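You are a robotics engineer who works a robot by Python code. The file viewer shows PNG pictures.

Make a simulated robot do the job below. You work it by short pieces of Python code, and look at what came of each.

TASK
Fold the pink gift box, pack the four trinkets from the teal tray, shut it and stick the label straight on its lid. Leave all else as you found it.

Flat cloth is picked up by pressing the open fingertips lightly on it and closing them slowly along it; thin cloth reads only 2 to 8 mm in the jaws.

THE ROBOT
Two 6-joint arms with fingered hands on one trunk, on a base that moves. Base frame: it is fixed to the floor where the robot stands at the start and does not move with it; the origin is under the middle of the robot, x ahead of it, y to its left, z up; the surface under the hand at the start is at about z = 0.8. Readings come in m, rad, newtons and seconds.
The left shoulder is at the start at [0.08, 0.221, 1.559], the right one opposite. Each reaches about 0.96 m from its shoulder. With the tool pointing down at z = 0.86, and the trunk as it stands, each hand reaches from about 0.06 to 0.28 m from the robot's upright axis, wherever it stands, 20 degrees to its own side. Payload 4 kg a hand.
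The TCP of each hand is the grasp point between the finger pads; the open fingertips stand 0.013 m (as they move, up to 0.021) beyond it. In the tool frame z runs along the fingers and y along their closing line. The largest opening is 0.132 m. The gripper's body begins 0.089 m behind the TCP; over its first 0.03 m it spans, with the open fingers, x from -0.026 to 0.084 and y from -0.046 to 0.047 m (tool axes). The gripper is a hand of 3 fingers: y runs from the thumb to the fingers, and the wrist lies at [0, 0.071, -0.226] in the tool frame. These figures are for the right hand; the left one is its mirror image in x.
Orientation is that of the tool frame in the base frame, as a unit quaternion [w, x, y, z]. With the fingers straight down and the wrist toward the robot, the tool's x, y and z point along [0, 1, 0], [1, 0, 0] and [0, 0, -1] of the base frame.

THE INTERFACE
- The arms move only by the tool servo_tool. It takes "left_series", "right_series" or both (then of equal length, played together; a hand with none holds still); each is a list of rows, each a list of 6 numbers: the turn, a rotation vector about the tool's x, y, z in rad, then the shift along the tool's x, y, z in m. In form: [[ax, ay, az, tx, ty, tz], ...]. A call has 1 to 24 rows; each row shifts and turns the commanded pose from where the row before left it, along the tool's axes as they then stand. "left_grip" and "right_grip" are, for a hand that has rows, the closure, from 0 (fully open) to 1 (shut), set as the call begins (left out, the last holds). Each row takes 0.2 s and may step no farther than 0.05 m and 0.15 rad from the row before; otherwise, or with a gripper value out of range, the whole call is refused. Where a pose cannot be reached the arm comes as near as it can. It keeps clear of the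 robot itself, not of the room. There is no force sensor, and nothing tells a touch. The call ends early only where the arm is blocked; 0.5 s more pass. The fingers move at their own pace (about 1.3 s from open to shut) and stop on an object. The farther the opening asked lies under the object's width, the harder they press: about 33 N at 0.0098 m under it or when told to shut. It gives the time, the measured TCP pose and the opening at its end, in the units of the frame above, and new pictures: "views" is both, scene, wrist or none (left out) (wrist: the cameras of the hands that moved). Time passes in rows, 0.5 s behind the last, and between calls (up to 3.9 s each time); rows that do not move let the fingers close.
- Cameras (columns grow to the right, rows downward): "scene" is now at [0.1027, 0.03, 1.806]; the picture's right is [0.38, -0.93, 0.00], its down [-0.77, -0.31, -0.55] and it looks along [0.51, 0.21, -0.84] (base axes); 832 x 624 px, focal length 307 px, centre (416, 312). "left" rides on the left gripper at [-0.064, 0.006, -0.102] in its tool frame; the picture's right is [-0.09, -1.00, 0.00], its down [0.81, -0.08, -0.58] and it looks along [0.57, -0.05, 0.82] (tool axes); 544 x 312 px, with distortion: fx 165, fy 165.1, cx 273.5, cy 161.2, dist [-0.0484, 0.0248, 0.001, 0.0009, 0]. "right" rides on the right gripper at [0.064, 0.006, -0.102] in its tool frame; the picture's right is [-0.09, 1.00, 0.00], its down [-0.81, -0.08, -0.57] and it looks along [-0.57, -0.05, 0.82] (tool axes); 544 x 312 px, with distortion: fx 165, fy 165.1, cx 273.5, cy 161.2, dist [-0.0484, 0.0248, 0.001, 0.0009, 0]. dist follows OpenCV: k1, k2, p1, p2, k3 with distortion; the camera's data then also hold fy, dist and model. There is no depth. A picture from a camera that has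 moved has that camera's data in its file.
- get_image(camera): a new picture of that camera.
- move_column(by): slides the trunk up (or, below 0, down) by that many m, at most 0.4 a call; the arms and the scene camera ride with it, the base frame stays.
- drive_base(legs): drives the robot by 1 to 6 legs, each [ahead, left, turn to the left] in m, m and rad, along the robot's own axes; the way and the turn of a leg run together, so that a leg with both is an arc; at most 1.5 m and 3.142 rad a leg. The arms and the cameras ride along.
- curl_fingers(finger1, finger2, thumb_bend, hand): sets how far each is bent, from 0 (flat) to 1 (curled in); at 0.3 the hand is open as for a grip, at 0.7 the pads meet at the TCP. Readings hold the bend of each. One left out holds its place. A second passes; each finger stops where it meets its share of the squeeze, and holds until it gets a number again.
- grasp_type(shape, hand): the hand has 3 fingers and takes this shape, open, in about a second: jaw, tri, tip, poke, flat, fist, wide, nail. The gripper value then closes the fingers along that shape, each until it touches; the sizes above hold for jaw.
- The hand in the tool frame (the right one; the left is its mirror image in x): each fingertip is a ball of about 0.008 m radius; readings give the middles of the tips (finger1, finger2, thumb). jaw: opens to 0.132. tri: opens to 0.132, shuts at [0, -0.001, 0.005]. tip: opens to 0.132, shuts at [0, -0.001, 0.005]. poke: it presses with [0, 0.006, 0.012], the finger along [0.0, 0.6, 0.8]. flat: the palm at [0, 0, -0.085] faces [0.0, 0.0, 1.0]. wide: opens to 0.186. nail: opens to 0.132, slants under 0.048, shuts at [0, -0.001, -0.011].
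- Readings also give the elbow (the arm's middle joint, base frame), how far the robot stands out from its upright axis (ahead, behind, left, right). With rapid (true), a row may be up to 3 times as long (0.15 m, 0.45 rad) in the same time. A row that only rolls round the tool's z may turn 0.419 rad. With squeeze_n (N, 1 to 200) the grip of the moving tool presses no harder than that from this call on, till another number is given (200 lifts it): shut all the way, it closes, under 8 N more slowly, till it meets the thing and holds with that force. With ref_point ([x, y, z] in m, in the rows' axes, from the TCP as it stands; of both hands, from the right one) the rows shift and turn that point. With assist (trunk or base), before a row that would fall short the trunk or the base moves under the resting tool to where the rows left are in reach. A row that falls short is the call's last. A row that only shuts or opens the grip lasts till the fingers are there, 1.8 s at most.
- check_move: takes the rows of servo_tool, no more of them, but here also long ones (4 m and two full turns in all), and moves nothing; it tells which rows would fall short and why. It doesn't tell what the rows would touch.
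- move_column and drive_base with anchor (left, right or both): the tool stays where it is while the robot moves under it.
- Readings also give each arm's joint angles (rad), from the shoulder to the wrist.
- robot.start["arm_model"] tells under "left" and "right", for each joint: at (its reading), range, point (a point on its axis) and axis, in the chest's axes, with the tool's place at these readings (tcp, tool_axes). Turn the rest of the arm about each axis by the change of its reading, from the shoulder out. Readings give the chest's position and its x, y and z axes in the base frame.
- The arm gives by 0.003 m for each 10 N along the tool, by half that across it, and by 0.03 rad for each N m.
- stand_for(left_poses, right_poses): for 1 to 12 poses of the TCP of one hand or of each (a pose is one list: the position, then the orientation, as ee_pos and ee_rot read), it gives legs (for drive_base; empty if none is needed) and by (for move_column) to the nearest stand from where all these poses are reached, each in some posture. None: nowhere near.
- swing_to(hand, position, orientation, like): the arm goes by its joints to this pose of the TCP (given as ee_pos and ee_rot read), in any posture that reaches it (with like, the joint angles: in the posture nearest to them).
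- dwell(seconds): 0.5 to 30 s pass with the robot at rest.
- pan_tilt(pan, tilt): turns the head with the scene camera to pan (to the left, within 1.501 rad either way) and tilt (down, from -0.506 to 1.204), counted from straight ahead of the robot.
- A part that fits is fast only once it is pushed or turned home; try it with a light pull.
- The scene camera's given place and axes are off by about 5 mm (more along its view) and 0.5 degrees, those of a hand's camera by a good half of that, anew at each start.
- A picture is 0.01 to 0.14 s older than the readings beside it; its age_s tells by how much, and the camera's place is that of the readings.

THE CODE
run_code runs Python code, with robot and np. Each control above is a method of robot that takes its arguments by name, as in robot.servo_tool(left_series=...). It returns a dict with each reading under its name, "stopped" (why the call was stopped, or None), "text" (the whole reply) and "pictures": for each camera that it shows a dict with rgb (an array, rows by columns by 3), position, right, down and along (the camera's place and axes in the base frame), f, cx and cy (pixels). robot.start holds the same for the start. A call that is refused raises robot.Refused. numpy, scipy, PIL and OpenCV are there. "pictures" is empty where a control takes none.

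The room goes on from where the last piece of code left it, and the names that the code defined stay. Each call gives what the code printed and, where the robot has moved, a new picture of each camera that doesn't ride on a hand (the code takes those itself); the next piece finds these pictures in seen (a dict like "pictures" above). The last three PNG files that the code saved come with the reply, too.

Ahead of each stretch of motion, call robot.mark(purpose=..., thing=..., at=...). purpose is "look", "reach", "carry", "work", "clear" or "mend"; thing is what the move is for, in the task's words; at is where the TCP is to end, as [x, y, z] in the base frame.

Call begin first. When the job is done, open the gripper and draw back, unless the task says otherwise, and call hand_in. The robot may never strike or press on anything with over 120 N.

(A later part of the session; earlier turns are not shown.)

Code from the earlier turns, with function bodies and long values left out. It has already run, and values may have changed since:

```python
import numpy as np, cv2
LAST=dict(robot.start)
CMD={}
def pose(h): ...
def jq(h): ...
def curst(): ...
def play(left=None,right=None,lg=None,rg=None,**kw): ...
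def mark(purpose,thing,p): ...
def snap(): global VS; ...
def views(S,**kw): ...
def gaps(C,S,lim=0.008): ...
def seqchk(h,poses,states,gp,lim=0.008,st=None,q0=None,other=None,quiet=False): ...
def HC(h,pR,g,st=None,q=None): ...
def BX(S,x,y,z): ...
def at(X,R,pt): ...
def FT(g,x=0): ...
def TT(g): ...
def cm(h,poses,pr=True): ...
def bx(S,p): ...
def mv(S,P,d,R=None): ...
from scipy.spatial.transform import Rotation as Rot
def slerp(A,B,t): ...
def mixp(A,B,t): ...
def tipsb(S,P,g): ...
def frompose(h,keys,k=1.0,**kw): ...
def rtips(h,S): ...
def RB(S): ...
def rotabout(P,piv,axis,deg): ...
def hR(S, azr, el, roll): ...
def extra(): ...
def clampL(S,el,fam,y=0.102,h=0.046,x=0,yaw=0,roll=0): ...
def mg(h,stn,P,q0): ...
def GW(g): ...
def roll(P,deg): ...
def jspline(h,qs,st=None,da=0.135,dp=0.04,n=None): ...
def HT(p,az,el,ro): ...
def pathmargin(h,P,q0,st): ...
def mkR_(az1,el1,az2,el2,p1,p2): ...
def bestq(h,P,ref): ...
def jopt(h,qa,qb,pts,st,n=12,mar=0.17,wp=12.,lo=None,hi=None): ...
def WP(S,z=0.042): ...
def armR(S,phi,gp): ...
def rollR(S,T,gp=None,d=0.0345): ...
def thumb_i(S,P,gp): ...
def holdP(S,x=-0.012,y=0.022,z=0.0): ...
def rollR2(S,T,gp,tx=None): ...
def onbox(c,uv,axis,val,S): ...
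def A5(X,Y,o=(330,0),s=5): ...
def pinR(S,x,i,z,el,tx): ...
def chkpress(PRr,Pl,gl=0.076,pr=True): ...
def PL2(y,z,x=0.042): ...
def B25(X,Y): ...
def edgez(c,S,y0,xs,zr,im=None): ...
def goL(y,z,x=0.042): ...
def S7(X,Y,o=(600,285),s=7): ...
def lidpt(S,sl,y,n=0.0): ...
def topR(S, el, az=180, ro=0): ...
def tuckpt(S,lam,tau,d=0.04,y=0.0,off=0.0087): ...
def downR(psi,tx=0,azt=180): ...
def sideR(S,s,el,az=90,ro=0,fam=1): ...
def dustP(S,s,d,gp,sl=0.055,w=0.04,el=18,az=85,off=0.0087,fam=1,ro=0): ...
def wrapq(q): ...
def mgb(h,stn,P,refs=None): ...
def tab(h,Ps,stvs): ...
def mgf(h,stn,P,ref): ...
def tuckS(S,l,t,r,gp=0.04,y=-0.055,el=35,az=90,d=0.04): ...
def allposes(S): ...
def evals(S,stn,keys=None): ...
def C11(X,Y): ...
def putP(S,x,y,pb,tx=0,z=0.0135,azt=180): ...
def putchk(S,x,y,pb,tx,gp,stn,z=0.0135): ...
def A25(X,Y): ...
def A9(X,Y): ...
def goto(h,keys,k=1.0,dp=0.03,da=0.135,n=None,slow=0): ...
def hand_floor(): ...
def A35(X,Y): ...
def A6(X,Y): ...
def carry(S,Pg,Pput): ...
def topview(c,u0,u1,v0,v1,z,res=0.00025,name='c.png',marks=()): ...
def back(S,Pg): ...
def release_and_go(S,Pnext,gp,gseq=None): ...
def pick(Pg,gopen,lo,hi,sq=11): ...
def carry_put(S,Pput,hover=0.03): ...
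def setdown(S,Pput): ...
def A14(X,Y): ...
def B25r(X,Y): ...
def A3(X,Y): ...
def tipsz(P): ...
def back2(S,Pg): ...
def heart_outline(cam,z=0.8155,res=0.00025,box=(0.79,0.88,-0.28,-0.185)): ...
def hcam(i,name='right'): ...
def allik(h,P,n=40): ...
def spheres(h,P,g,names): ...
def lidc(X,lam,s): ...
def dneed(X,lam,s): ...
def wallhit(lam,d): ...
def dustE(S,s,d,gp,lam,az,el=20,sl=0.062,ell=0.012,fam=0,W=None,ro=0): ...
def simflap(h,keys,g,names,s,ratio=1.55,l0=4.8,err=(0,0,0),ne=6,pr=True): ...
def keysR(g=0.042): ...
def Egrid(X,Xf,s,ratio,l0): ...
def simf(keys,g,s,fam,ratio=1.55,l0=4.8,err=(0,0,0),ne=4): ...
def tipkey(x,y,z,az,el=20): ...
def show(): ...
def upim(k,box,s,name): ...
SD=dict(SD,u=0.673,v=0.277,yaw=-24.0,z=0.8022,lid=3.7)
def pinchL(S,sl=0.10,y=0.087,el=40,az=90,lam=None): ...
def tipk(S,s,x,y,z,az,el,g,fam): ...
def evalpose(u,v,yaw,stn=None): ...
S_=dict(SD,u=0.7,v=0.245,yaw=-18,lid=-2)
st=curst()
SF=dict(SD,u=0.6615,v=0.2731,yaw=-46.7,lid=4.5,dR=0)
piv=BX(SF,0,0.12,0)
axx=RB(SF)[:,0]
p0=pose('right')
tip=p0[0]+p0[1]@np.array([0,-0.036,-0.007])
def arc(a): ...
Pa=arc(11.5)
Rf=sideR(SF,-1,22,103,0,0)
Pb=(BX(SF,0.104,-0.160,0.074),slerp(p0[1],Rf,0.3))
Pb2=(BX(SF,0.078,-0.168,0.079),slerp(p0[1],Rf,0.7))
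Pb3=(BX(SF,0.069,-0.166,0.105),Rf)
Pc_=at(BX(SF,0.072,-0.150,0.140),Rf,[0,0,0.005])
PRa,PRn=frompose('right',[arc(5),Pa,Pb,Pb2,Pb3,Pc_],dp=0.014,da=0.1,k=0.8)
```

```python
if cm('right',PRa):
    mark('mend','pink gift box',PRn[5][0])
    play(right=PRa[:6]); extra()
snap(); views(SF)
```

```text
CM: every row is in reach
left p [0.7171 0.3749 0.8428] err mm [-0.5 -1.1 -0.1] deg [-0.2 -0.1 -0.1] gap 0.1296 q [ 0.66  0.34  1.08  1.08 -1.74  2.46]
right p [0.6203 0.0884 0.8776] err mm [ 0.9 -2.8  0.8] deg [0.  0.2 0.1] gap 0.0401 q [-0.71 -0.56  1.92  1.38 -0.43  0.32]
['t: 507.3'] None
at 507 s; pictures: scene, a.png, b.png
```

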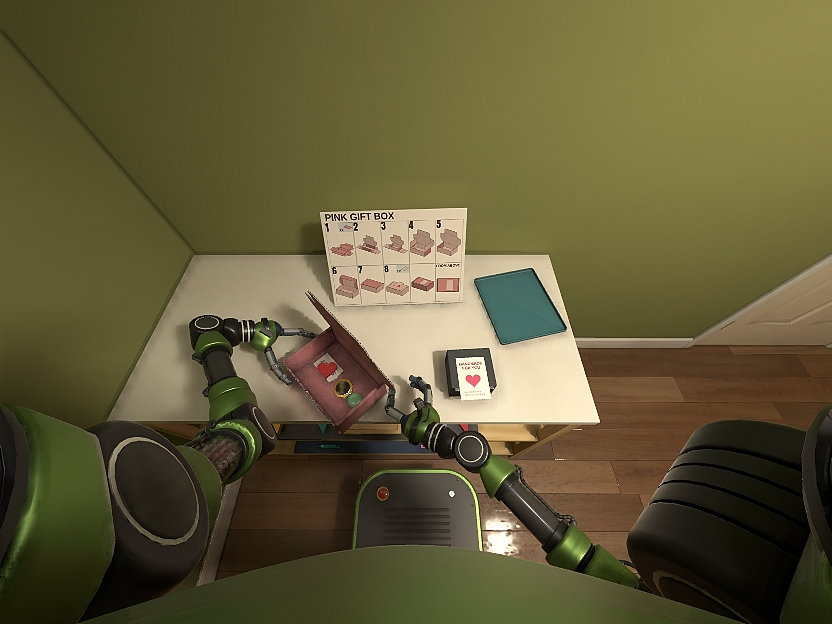

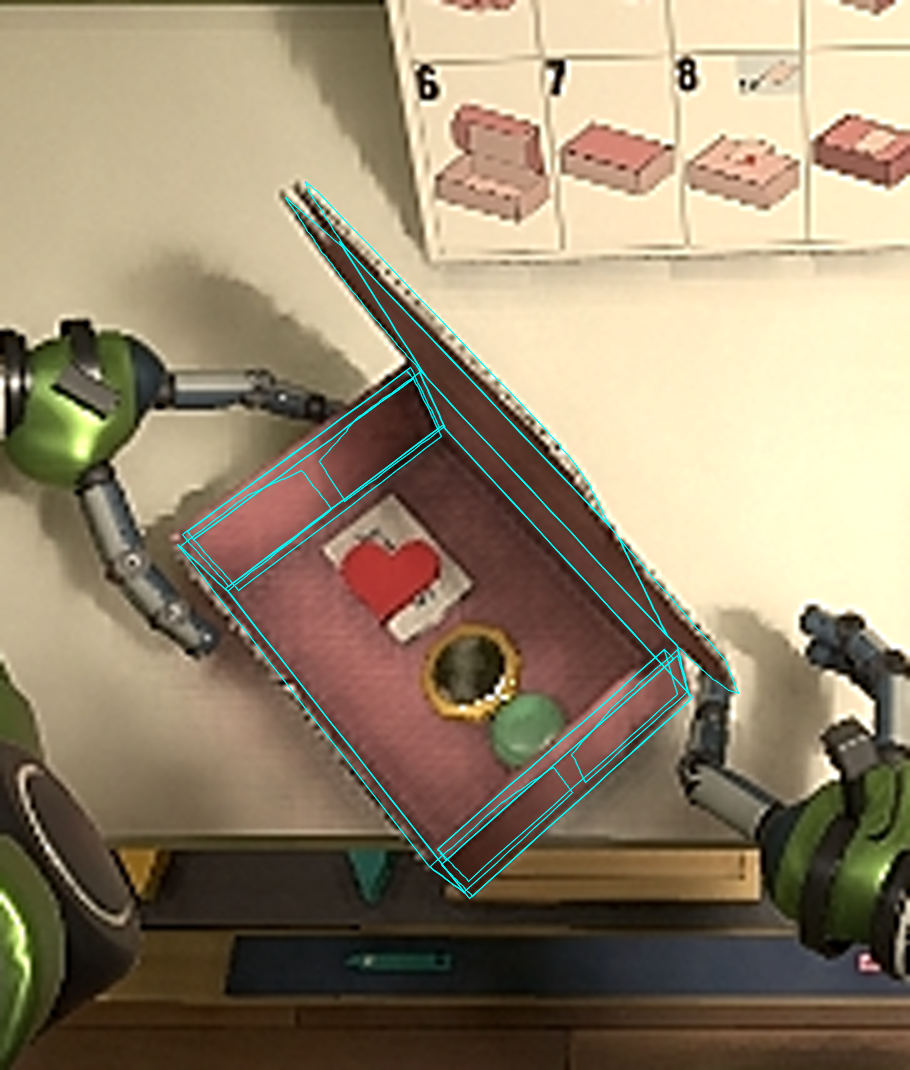

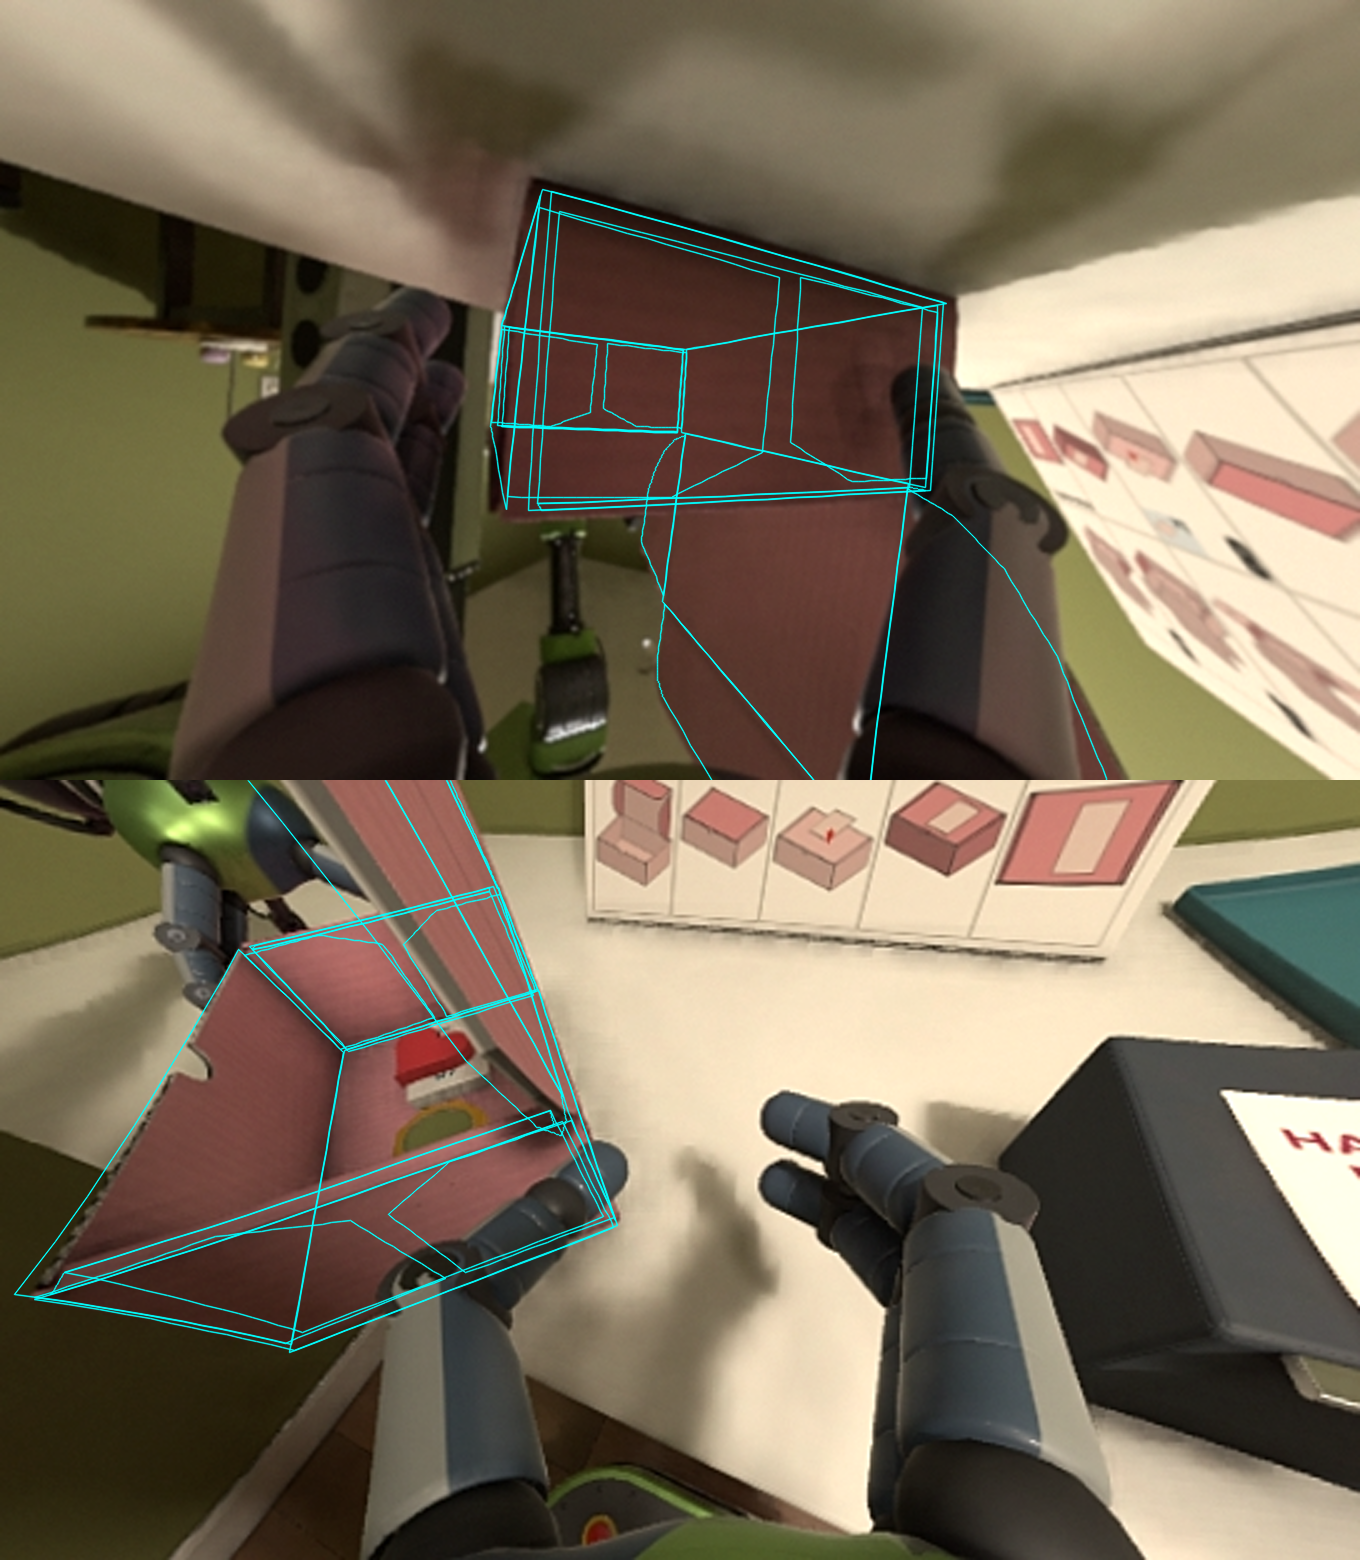

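```python
SF=dict(SF,u=0.6637,v=0.2752)
def yawabout(S,x,y,dy):
    p=BX(S,x,y,0);S2=dict(S,yaw=S['yaw']+dy);p2=BX(S2,x,y,0)
    return dict(S2,u=S['u']+p[0]-p2[0],v=S['v']+p[1]-p2[1])
SG=yawabout(SF,0,0.115,18.7);print(SG['u'],SG['v'],SG['yaw'],BX(SG,-0.079,-0.12,0))
Pb2=(BX(SF,0.078,-0.168,0.079),slerp(p0[1],Rf,0.7));Pb3=(BX(SF,0.069,-0.166,0.105),Rf)
Pc_=at(BX(SF,0.072,-0.150,0.140),Rf,[0,0,0.005])
PRa,PRn=frompose('right',[Pb2,Pb3,Pc_],dp=0.014,da=0.1,k=0.8)
seqchk('right',PRn,[SF]*len(PRn),[0.04]*len(PRn),0.012)
pl=pose('left');PpL=pinchL(SG,lam=4);PpL0=(PpL[0]-0.115*PpL[1][:,2],PpL[1])
Pw=(pl[0]+np.array([0.018,0.05,0.022]),pl[1])
Pw2=(np.array([0.765,0.45,0.95]),mixp(pl,PpL0,0.5)[1])
PLa,PLn=frompose('left',[Pw,Pw2],n=len(PRa),k=0.8)
print(len(PRa),PpL0[0])
seqchk('left',PLn,[SF]*len(PLn),[0.13]*len(PLn),0.02)
if cm('right',PRa) and cm('left',PLa):
    mark('mend','pink gift box',Pc_[0])
    play(left=PLa,right=PRa); extra()
    snap(); views(SF); print(rtips('right',SF))
```

```text
0.6934046374102016 0.25253013740787167 -28.000000000000004 [0.5673 0.1837 0.803 ]
right 8 rows; ikerr 0.0001 margin [1.08 0.57 0.44 1.5  1.43 2.27] max step 0.07 other (9,) q end [-0.76 -0.56  2.13  1.02 -0.57  0.73]
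    ('f12', 'dR') rows 4-4 min 11.9 mm at 4
    ('f22', 'dR') rows 5-6 min 10.8 mm at 5
8 [0.8356 0.3796 1.0539]
left 8 rows; ikerr 0.0000 margin [1.15 1.54 0.85 1.76 0.14 0.46] max step 0.07 other (9,) q end [ 0.7   0.57  1.02  1.1  -1.87  2.54]
    ('f22', 'F') rows 0-0 min 15.1 mm at 0
    ('th2', 'eBL') rows 0-0 min 17.3 mm at 0
    ('th2', 'SL') rows 0-0 min 13.7 mm at 0
   CM: every row is in reach
   CM: every row is in reach
left p [0.7662 0.4489 0.9489] err mm [ 0.8 -2.  -1.2] deg [ 0.2  0.2 -0.1] gap 0.1296 q [ 0.7   0.55  1.07  1.1  -1.88  2.56]
right p [0.6012 0.1183 0.9441] err mm [ 2.  -1.6 -0.1] deg [-0.2  0.2  0.2] gap 0.0401 q [-0.77 -0.58  2.14  1.02 -0.57  0.73]
['t: 509.5'] None
[array([ 0.0998, -0.1499,  0.1508]), array([ 0.0988, -0.1596,  0.1296]), array([ 0.044 , -0.1423,  0.1414])]
at 509 s; pictures: scene, a.png, b.png
```

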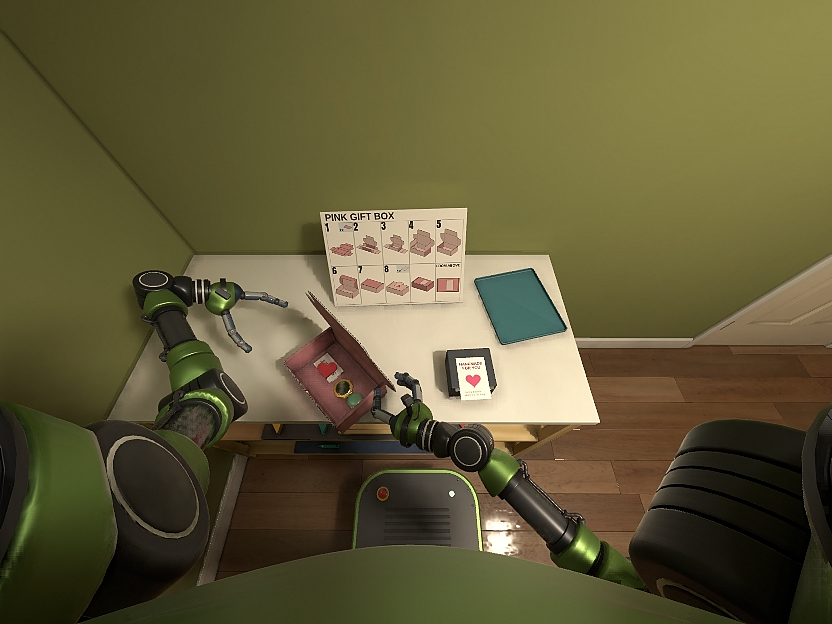

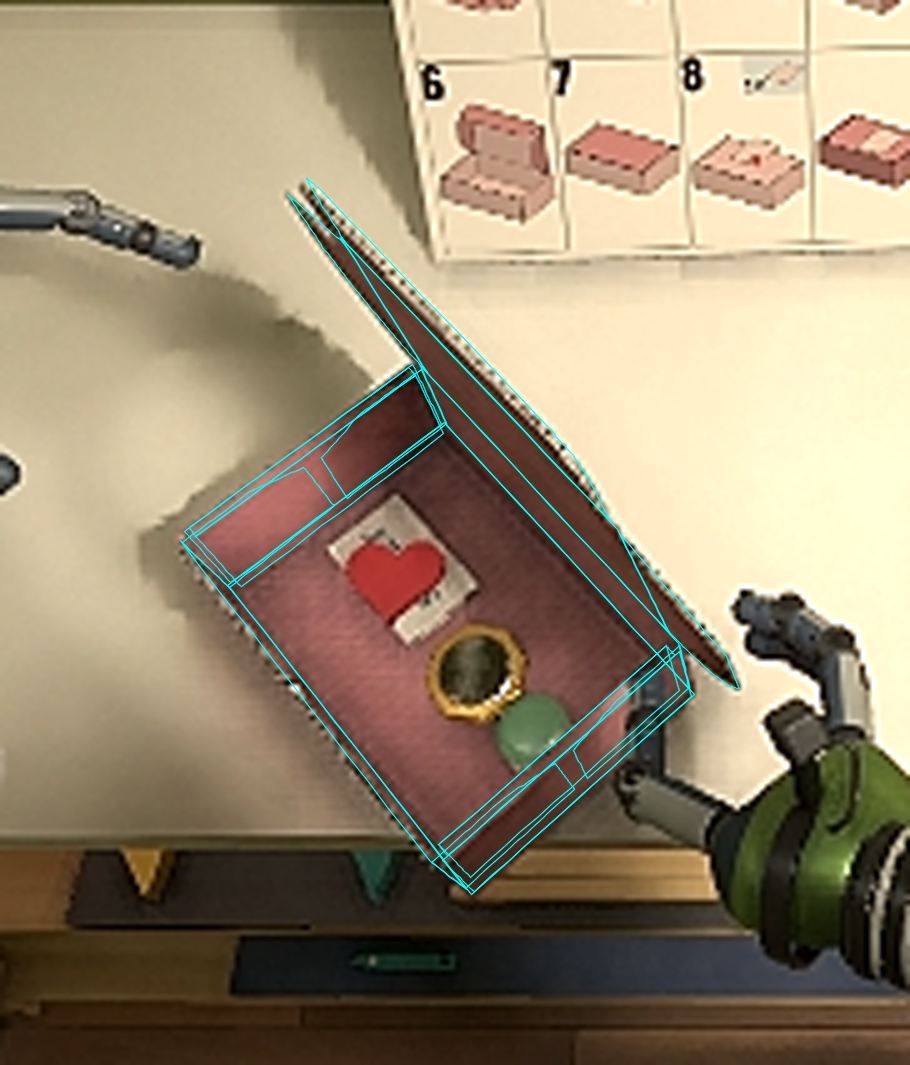

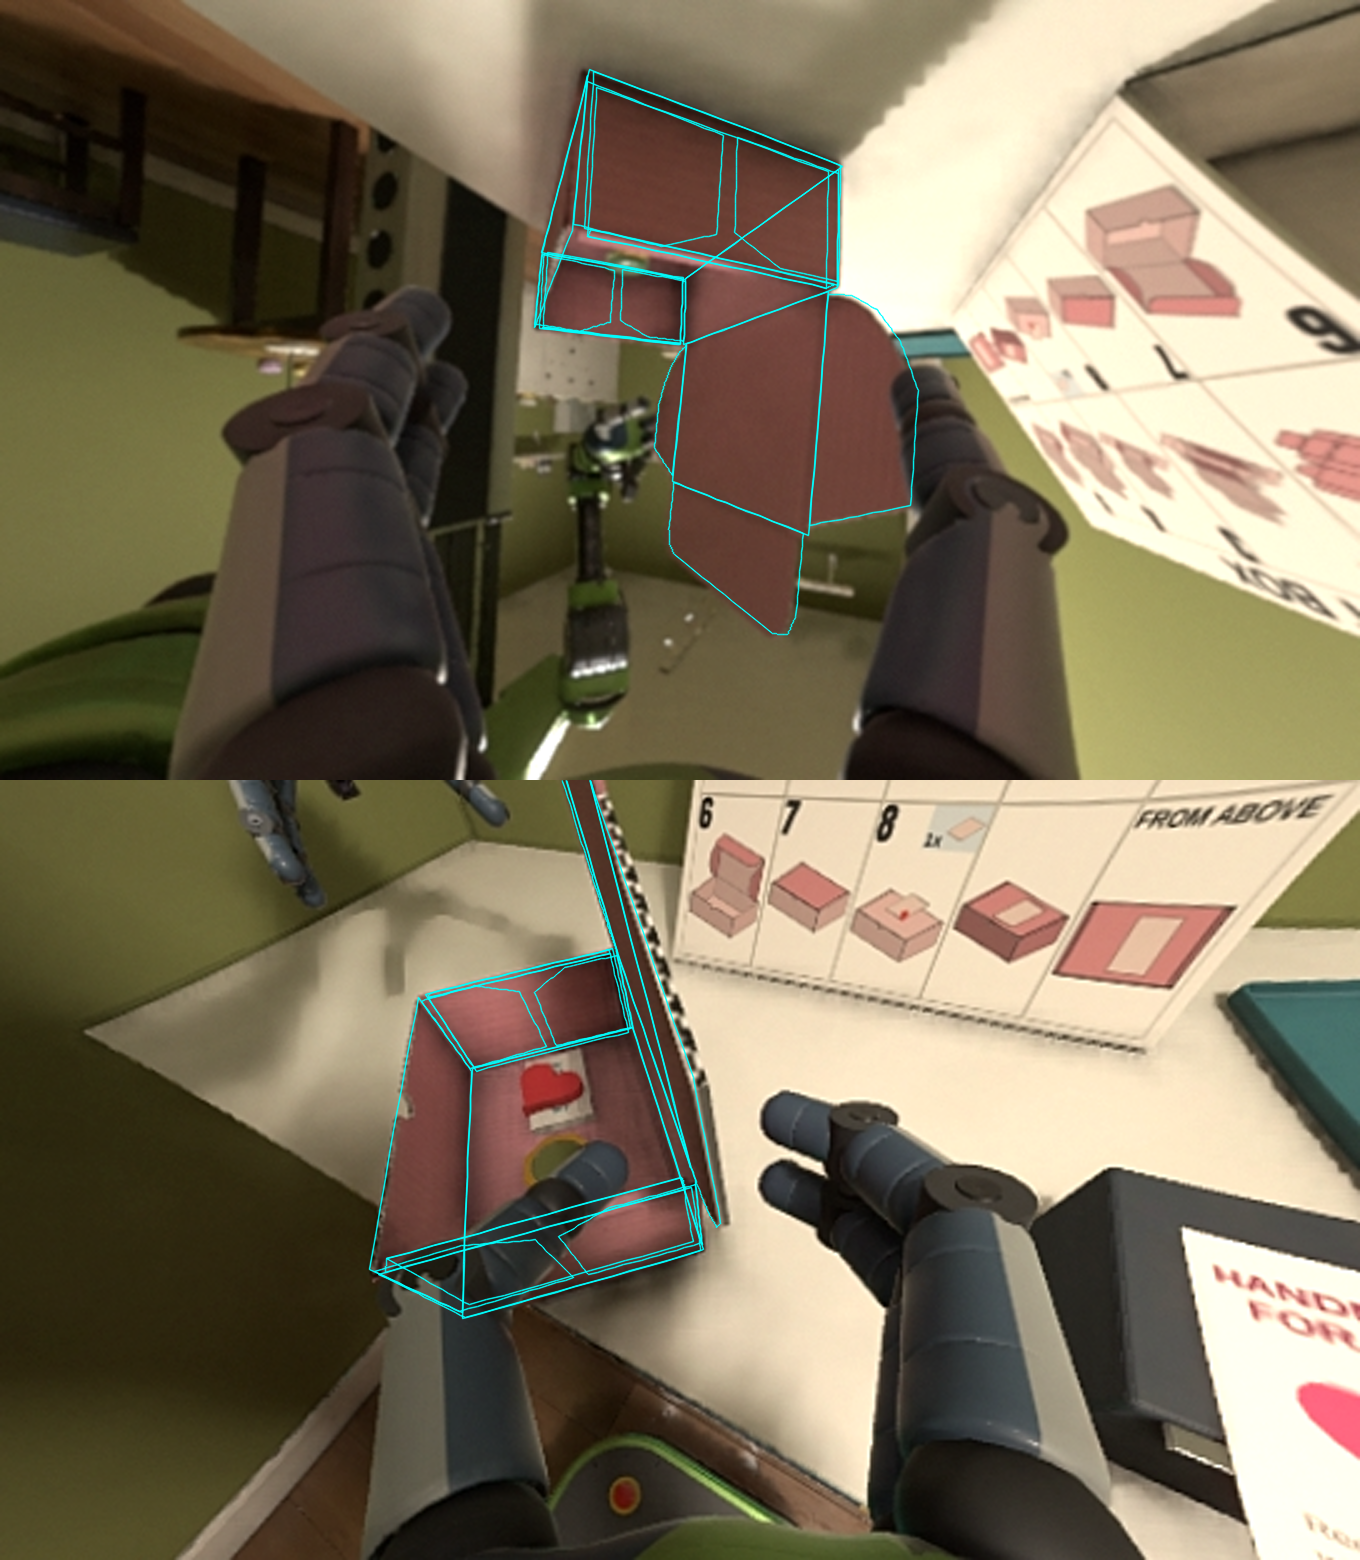

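```python
c_=CMD['right'];p0=pose('right')
pv=BX(SF,0,0.115,0);zz=np.array([0,0,1.])
KK=[rotabout(mv(SF,p0,(0.001,0,0)),pv,zz,a) for a in (6,12,18.7)]
PRa,PRn=frompose('right',KK,n=8,k=1.0)
PLa,PLn=frompose('left',[(np.array([0.81,0.415,1.03]),PpL0[1]),PpL0],n=8,k=0.8)
SS=[yawabout(SF,0,0.115,a) for a in np.linspace(2,18.7,8)]
seqchk('left',PLn,SS,[0.06]*8,0.02); seqchk('right',PRn,SS,[0.003]*8,0.0)
if cm('right',PRa) and cm('left',PLa):
    mark('mend','pink gift box',PRn[-1][0])
    play(right=[mv(SF,c_,(0.001,0,0))]*2,rg=1.0,squeeze_n=12); extra()
    if LAST['right_finger_gap']<0.008:
        play(left=PLa,right=PRa,lg=GW(0.04)); extra()
snap(); views(SG); print(rtips('right',SG))
```

```text
left 8 rows; ikerr 0.0000 margin [1.18 1.52 1.02 1.7  0.12 0.2 ] max step 0.04 other (9,) q end [ 0.53  0.64  1.22  1.16 -1.84  2.8 ]
right 8 rows; ikerr 0.0001 margin [1.18 0.6  0.44 1.6  0.55 2.36] max step 0.15 other (9,) q end [-0.18 -0.28  1.94  1.26 -1.46  0.39]
    ('f12', 'dR') rows 0-2 min -2.7 mm at 0
    ('f22', 'dR') rows 0-7 min -6.3 mm at 0
    ('th2', 'dR') rows 4-6 min -3.6 mm at 6
   CM: every row is in reach
   CM: every row is in reach
left p [0.7664 0.4489 0.9491] err mm [ 1. -2. -1.] deg [ 0.2  0.2 -0.1] gap 0.1296 q [ 0.7   0.55  1.07  1.1  -1.88  2.56]
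right p [0.6009 0.1181 0.9447] err mm [ 1.  -1.1  0.5] deg [-0.1  0.1  0.2] gap 0.0228 q [-0.77 -0.58  2.14  1.02 -0.57  0.72]
['t: 510.4'] None
[array([ 0.0013, -0.1638,  0.1516]), array([-0.002 , -0.1717,  0.1294]), array([-0.0338, -0.1481,  0.141 ])]
at 511 s; pictures: scene, a.png, b.png
```

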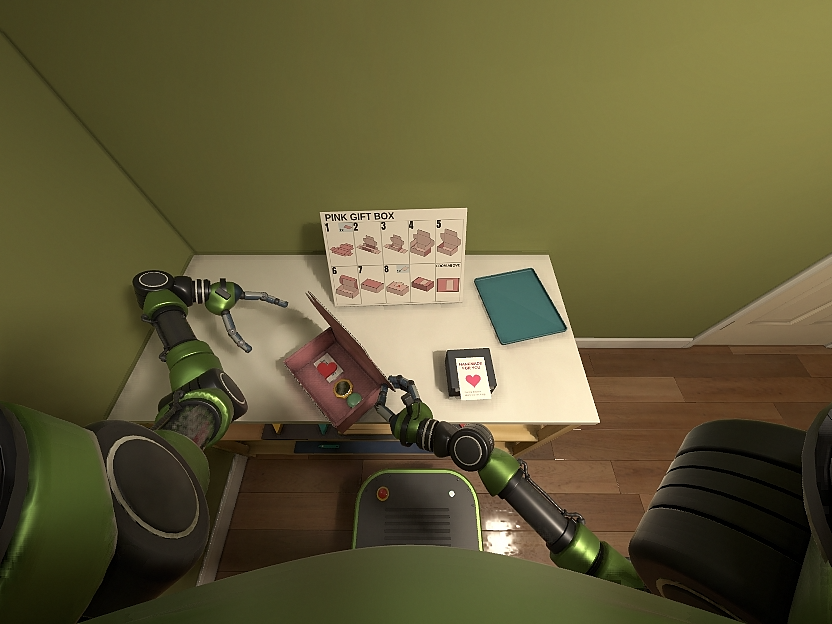

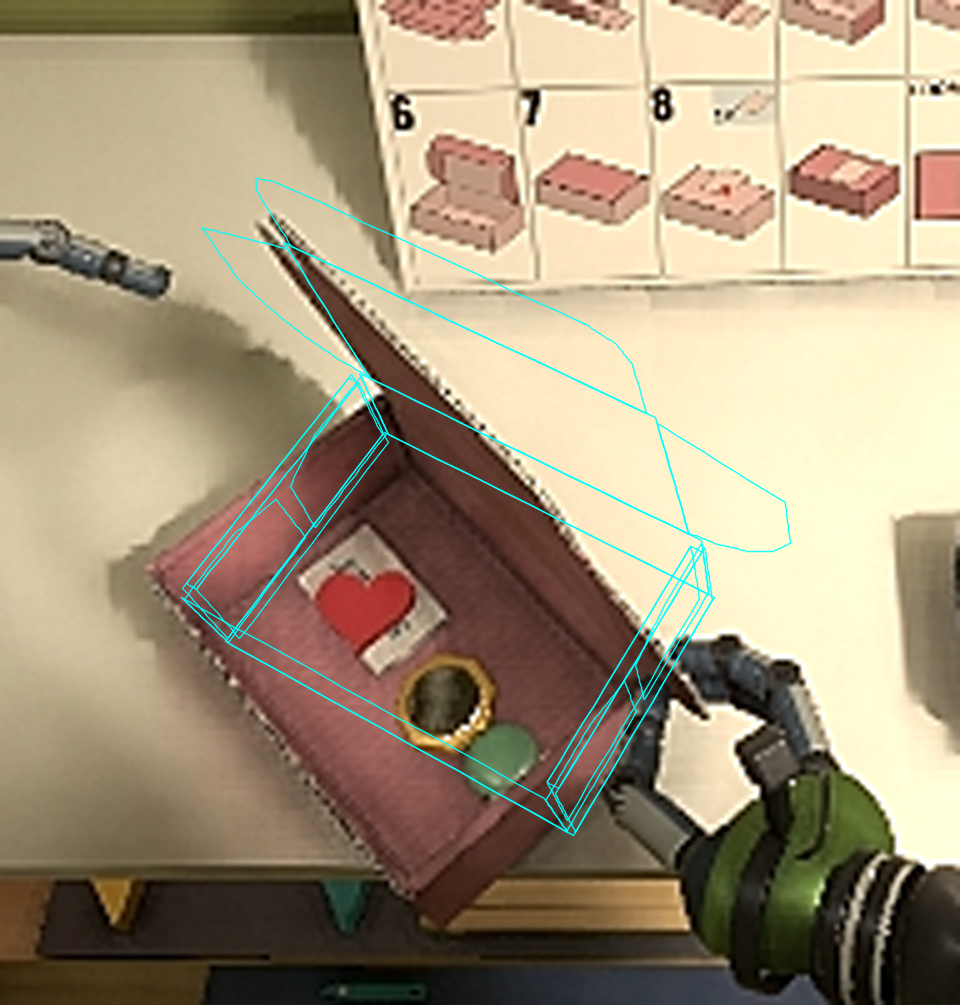

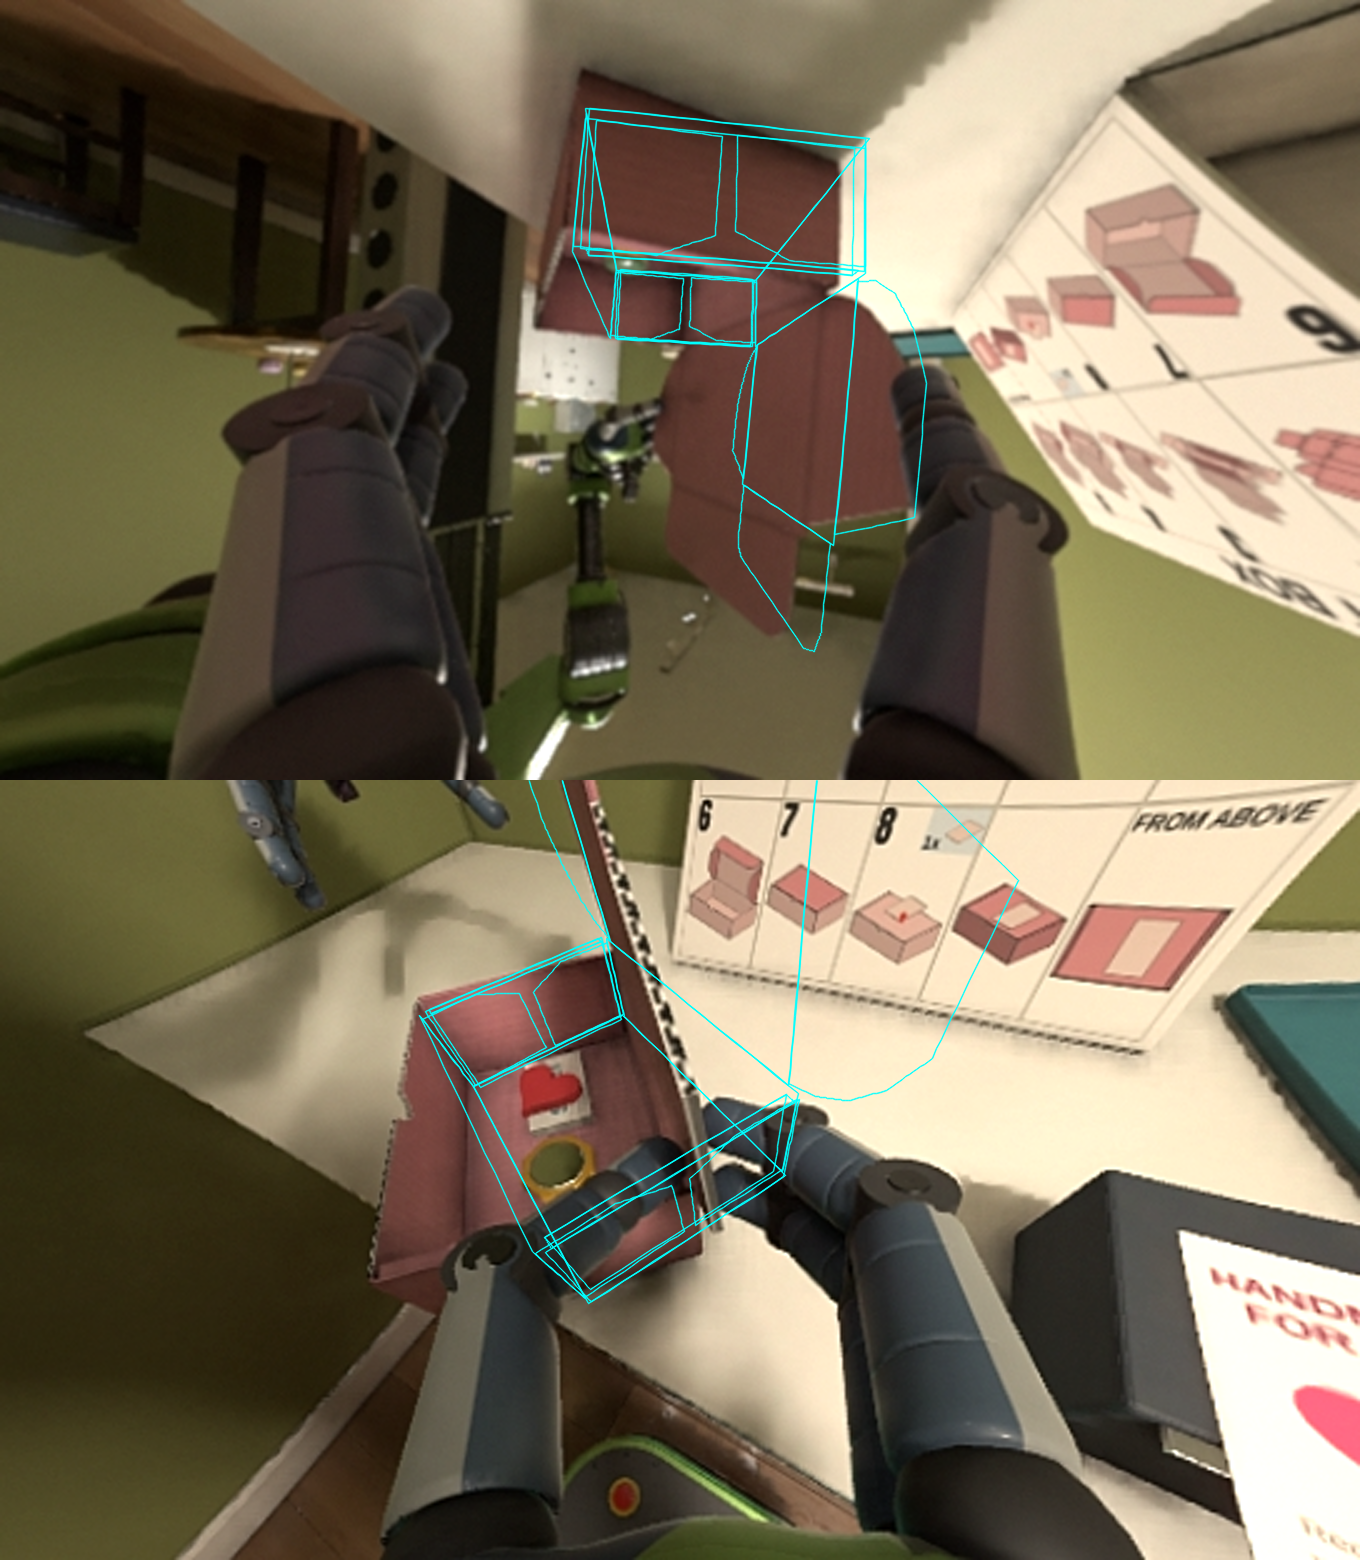

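```python
play(left=PLa,right=PRa,lg=GW(0.04)); extra()
snap(); views(SG); print(rtips('right',SG),rtips('left',SG))
```

```text
left p [0.8367 0.3804 1.0567] err mm [ 1.7 -0.8  1.8] deg [ 0.   0.  -0.1] gap 0.0397 q [ 0.53  0.63  1.26  1.17 -1.85  2.82]
right p [0.6836 0.0818 0.9431] err mm [ 0.2 -3.2 -1.1] deg [-0.1 -0.2 -0.1] gap 0.0028 q [-0.16 -0.3   1.96  1.26 -1.47  0.38]
['t: 513.5'] None
[array([ 0.0798, -0.149 ,  0.1506]), array([ 0.0804, -0.1572,  0.1283]), array([ 0.0642, -0.1499,  0.1403])] [array([0.0399, 0.1836, 0.2393]), array([0.0388, 0.1682, 0.2588]), array([0.0957, 0.1767, 0.2539])]
at 513 s; pictures: scene, a.png, b.png
```

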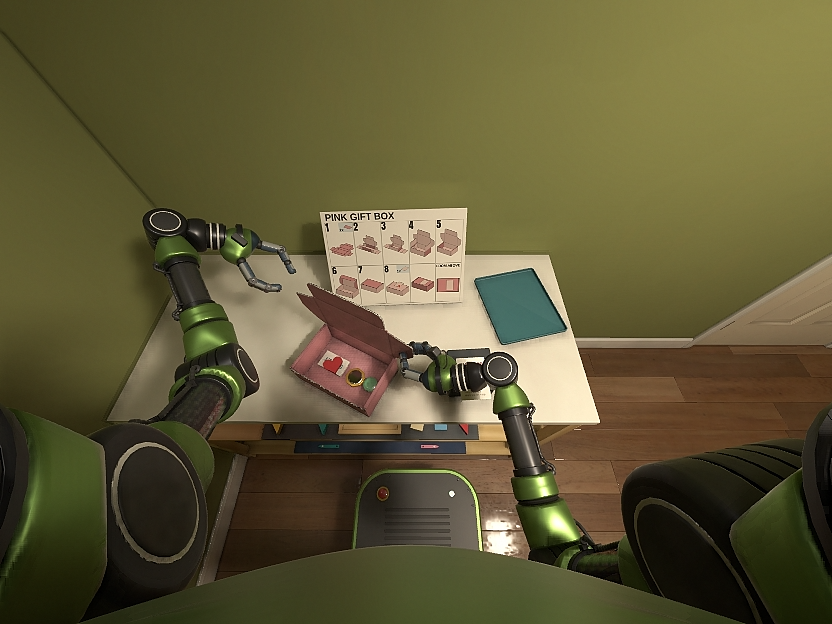

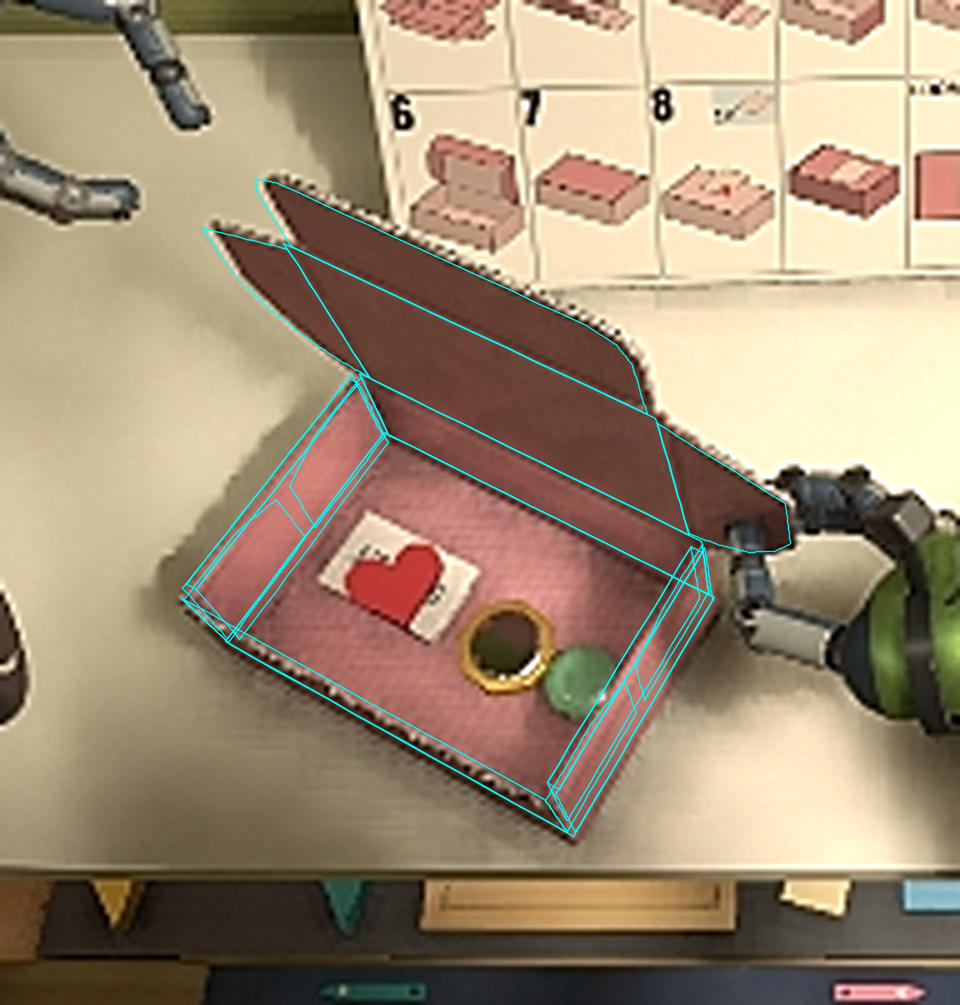

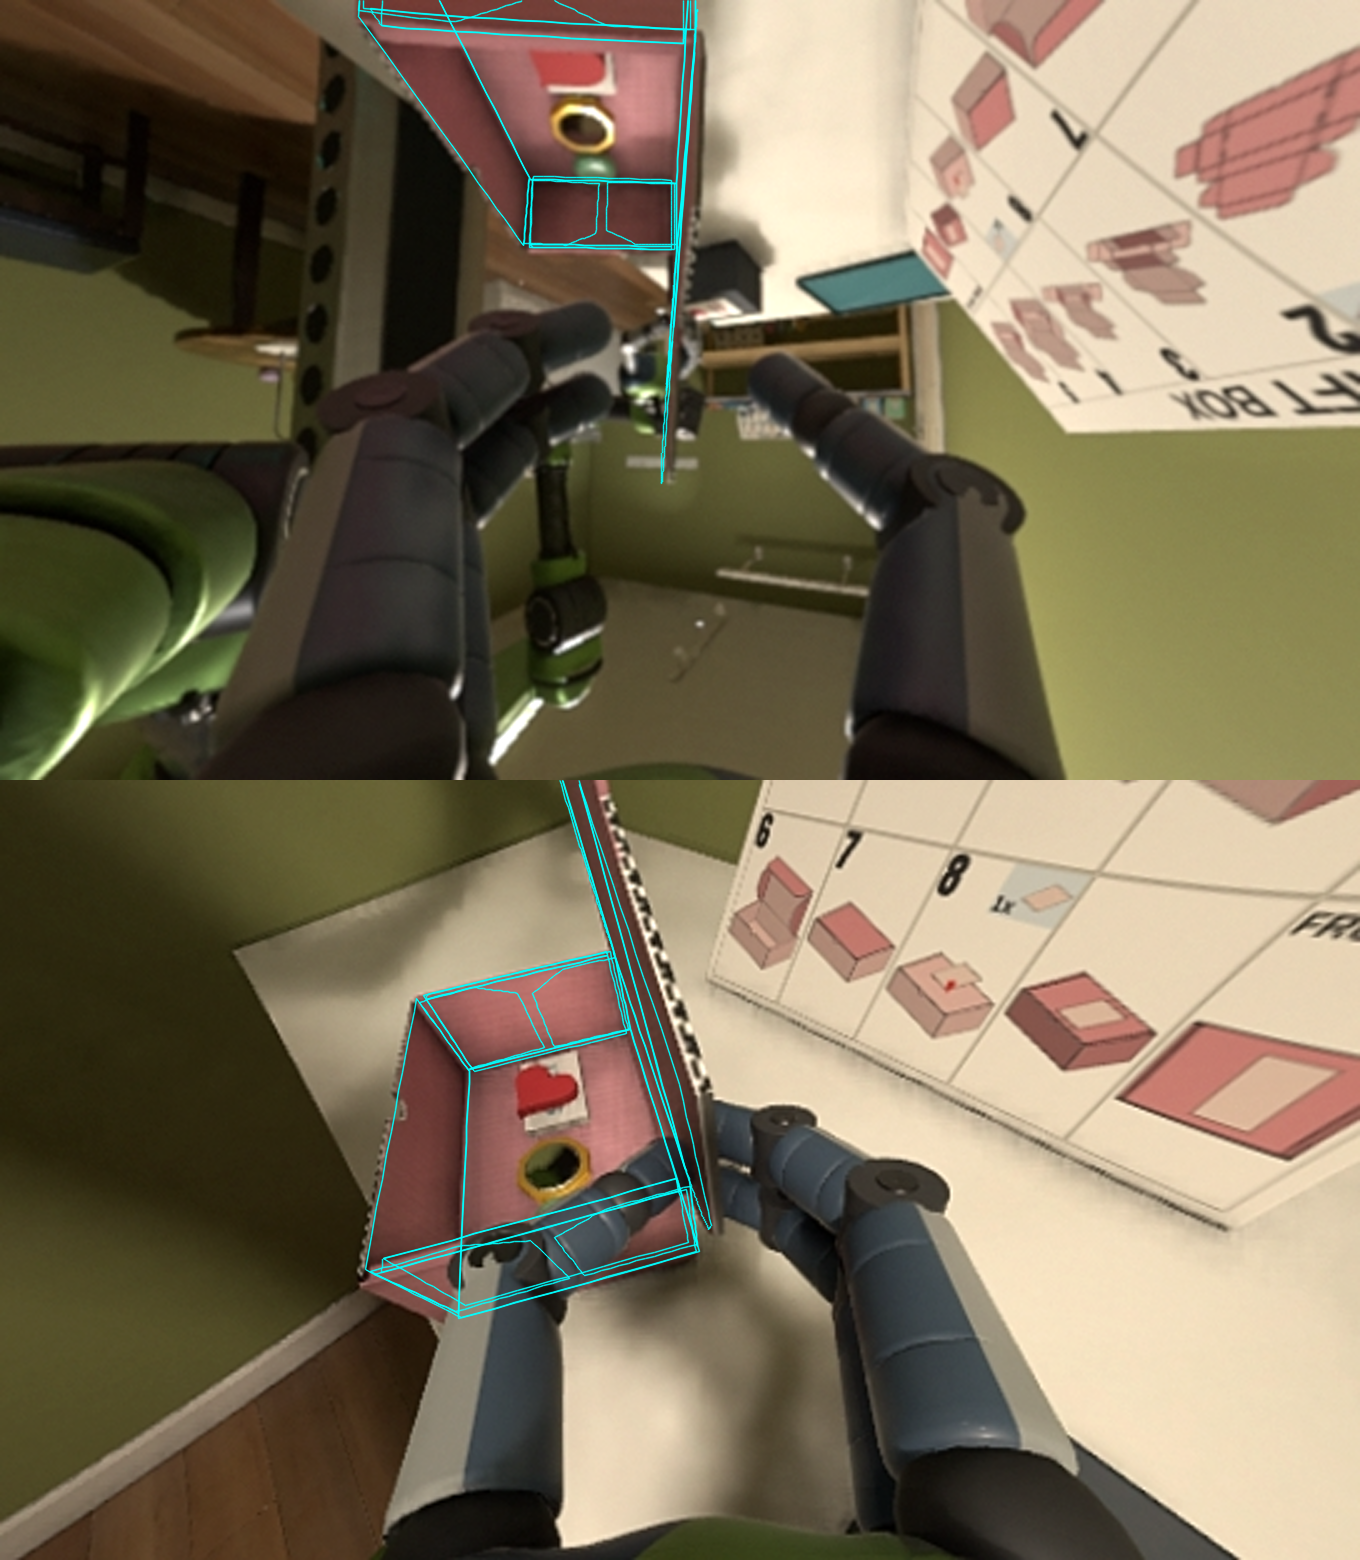

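```python
SG=dict(SG,u=0.6925,v=0.2497,yaw=-28.3,lid=3.6)
views(SG)
for el,sl,y in ((40,0.10,0.08),(40,0.10,0.07),(40,0.095,0.065),(40,0.105,0.06),(45,0.11,0.065)):
    P=pinchL(SG,sl,y,el)
    print(el,sl,y,round(mgf('left',st,P,jq('left')),2),{k:round(x,4) for k,x in gaps(HC('left',P,0.003),SG,0.02).items() if k[0] in('cam','palm','body')})
print([(c_[0],np.round(c_[1],3),np.round(c_[2],3)) for c_ in HC('left',(np.zeros(3),np.eye(3)),0.003) if c_[0]=='cam'],RB(SG).T@P[1])
```

```text
40 0.1 0.08 0.2 {('cam', 'dL'): np.float64(0.0139)}
40 0.1 0.07 0.19 {('cam', 'dL'): np.float64(0.0054)}
40 0.095 0.065 0.19 {('palm', 'dL'): np.float64(0.0138), ('body', 'dL'): np.float64(0.0141), ('cam', 'dL'): np.float64(-0.0011)}
40 0.105 0.06 0.16 {('palm', 'T'): np.float64(0.0199), ('body', 'T'): np.float64(0.0189), ('cam', 'dL'): np.float64(-0.0006)}
45 0.11 0.065 0.17 {('palm', 'T'): np.float64(0.018), ('body', 'T'): np.float64(0.0163), ('cam', 'dL'): np.float64(0.0111)}
[('cam', array([-0.03 ,  0.006, -0.115]), array([-0.068,  0.006, -0.108]))] [[-0.0444 -0.998   0.0444]
 [-0.7071  0.     -0.7071]
 [ 0.7057 -0.0628 -0.7057]]
at 513 s; pictures: a.png, b.png
```

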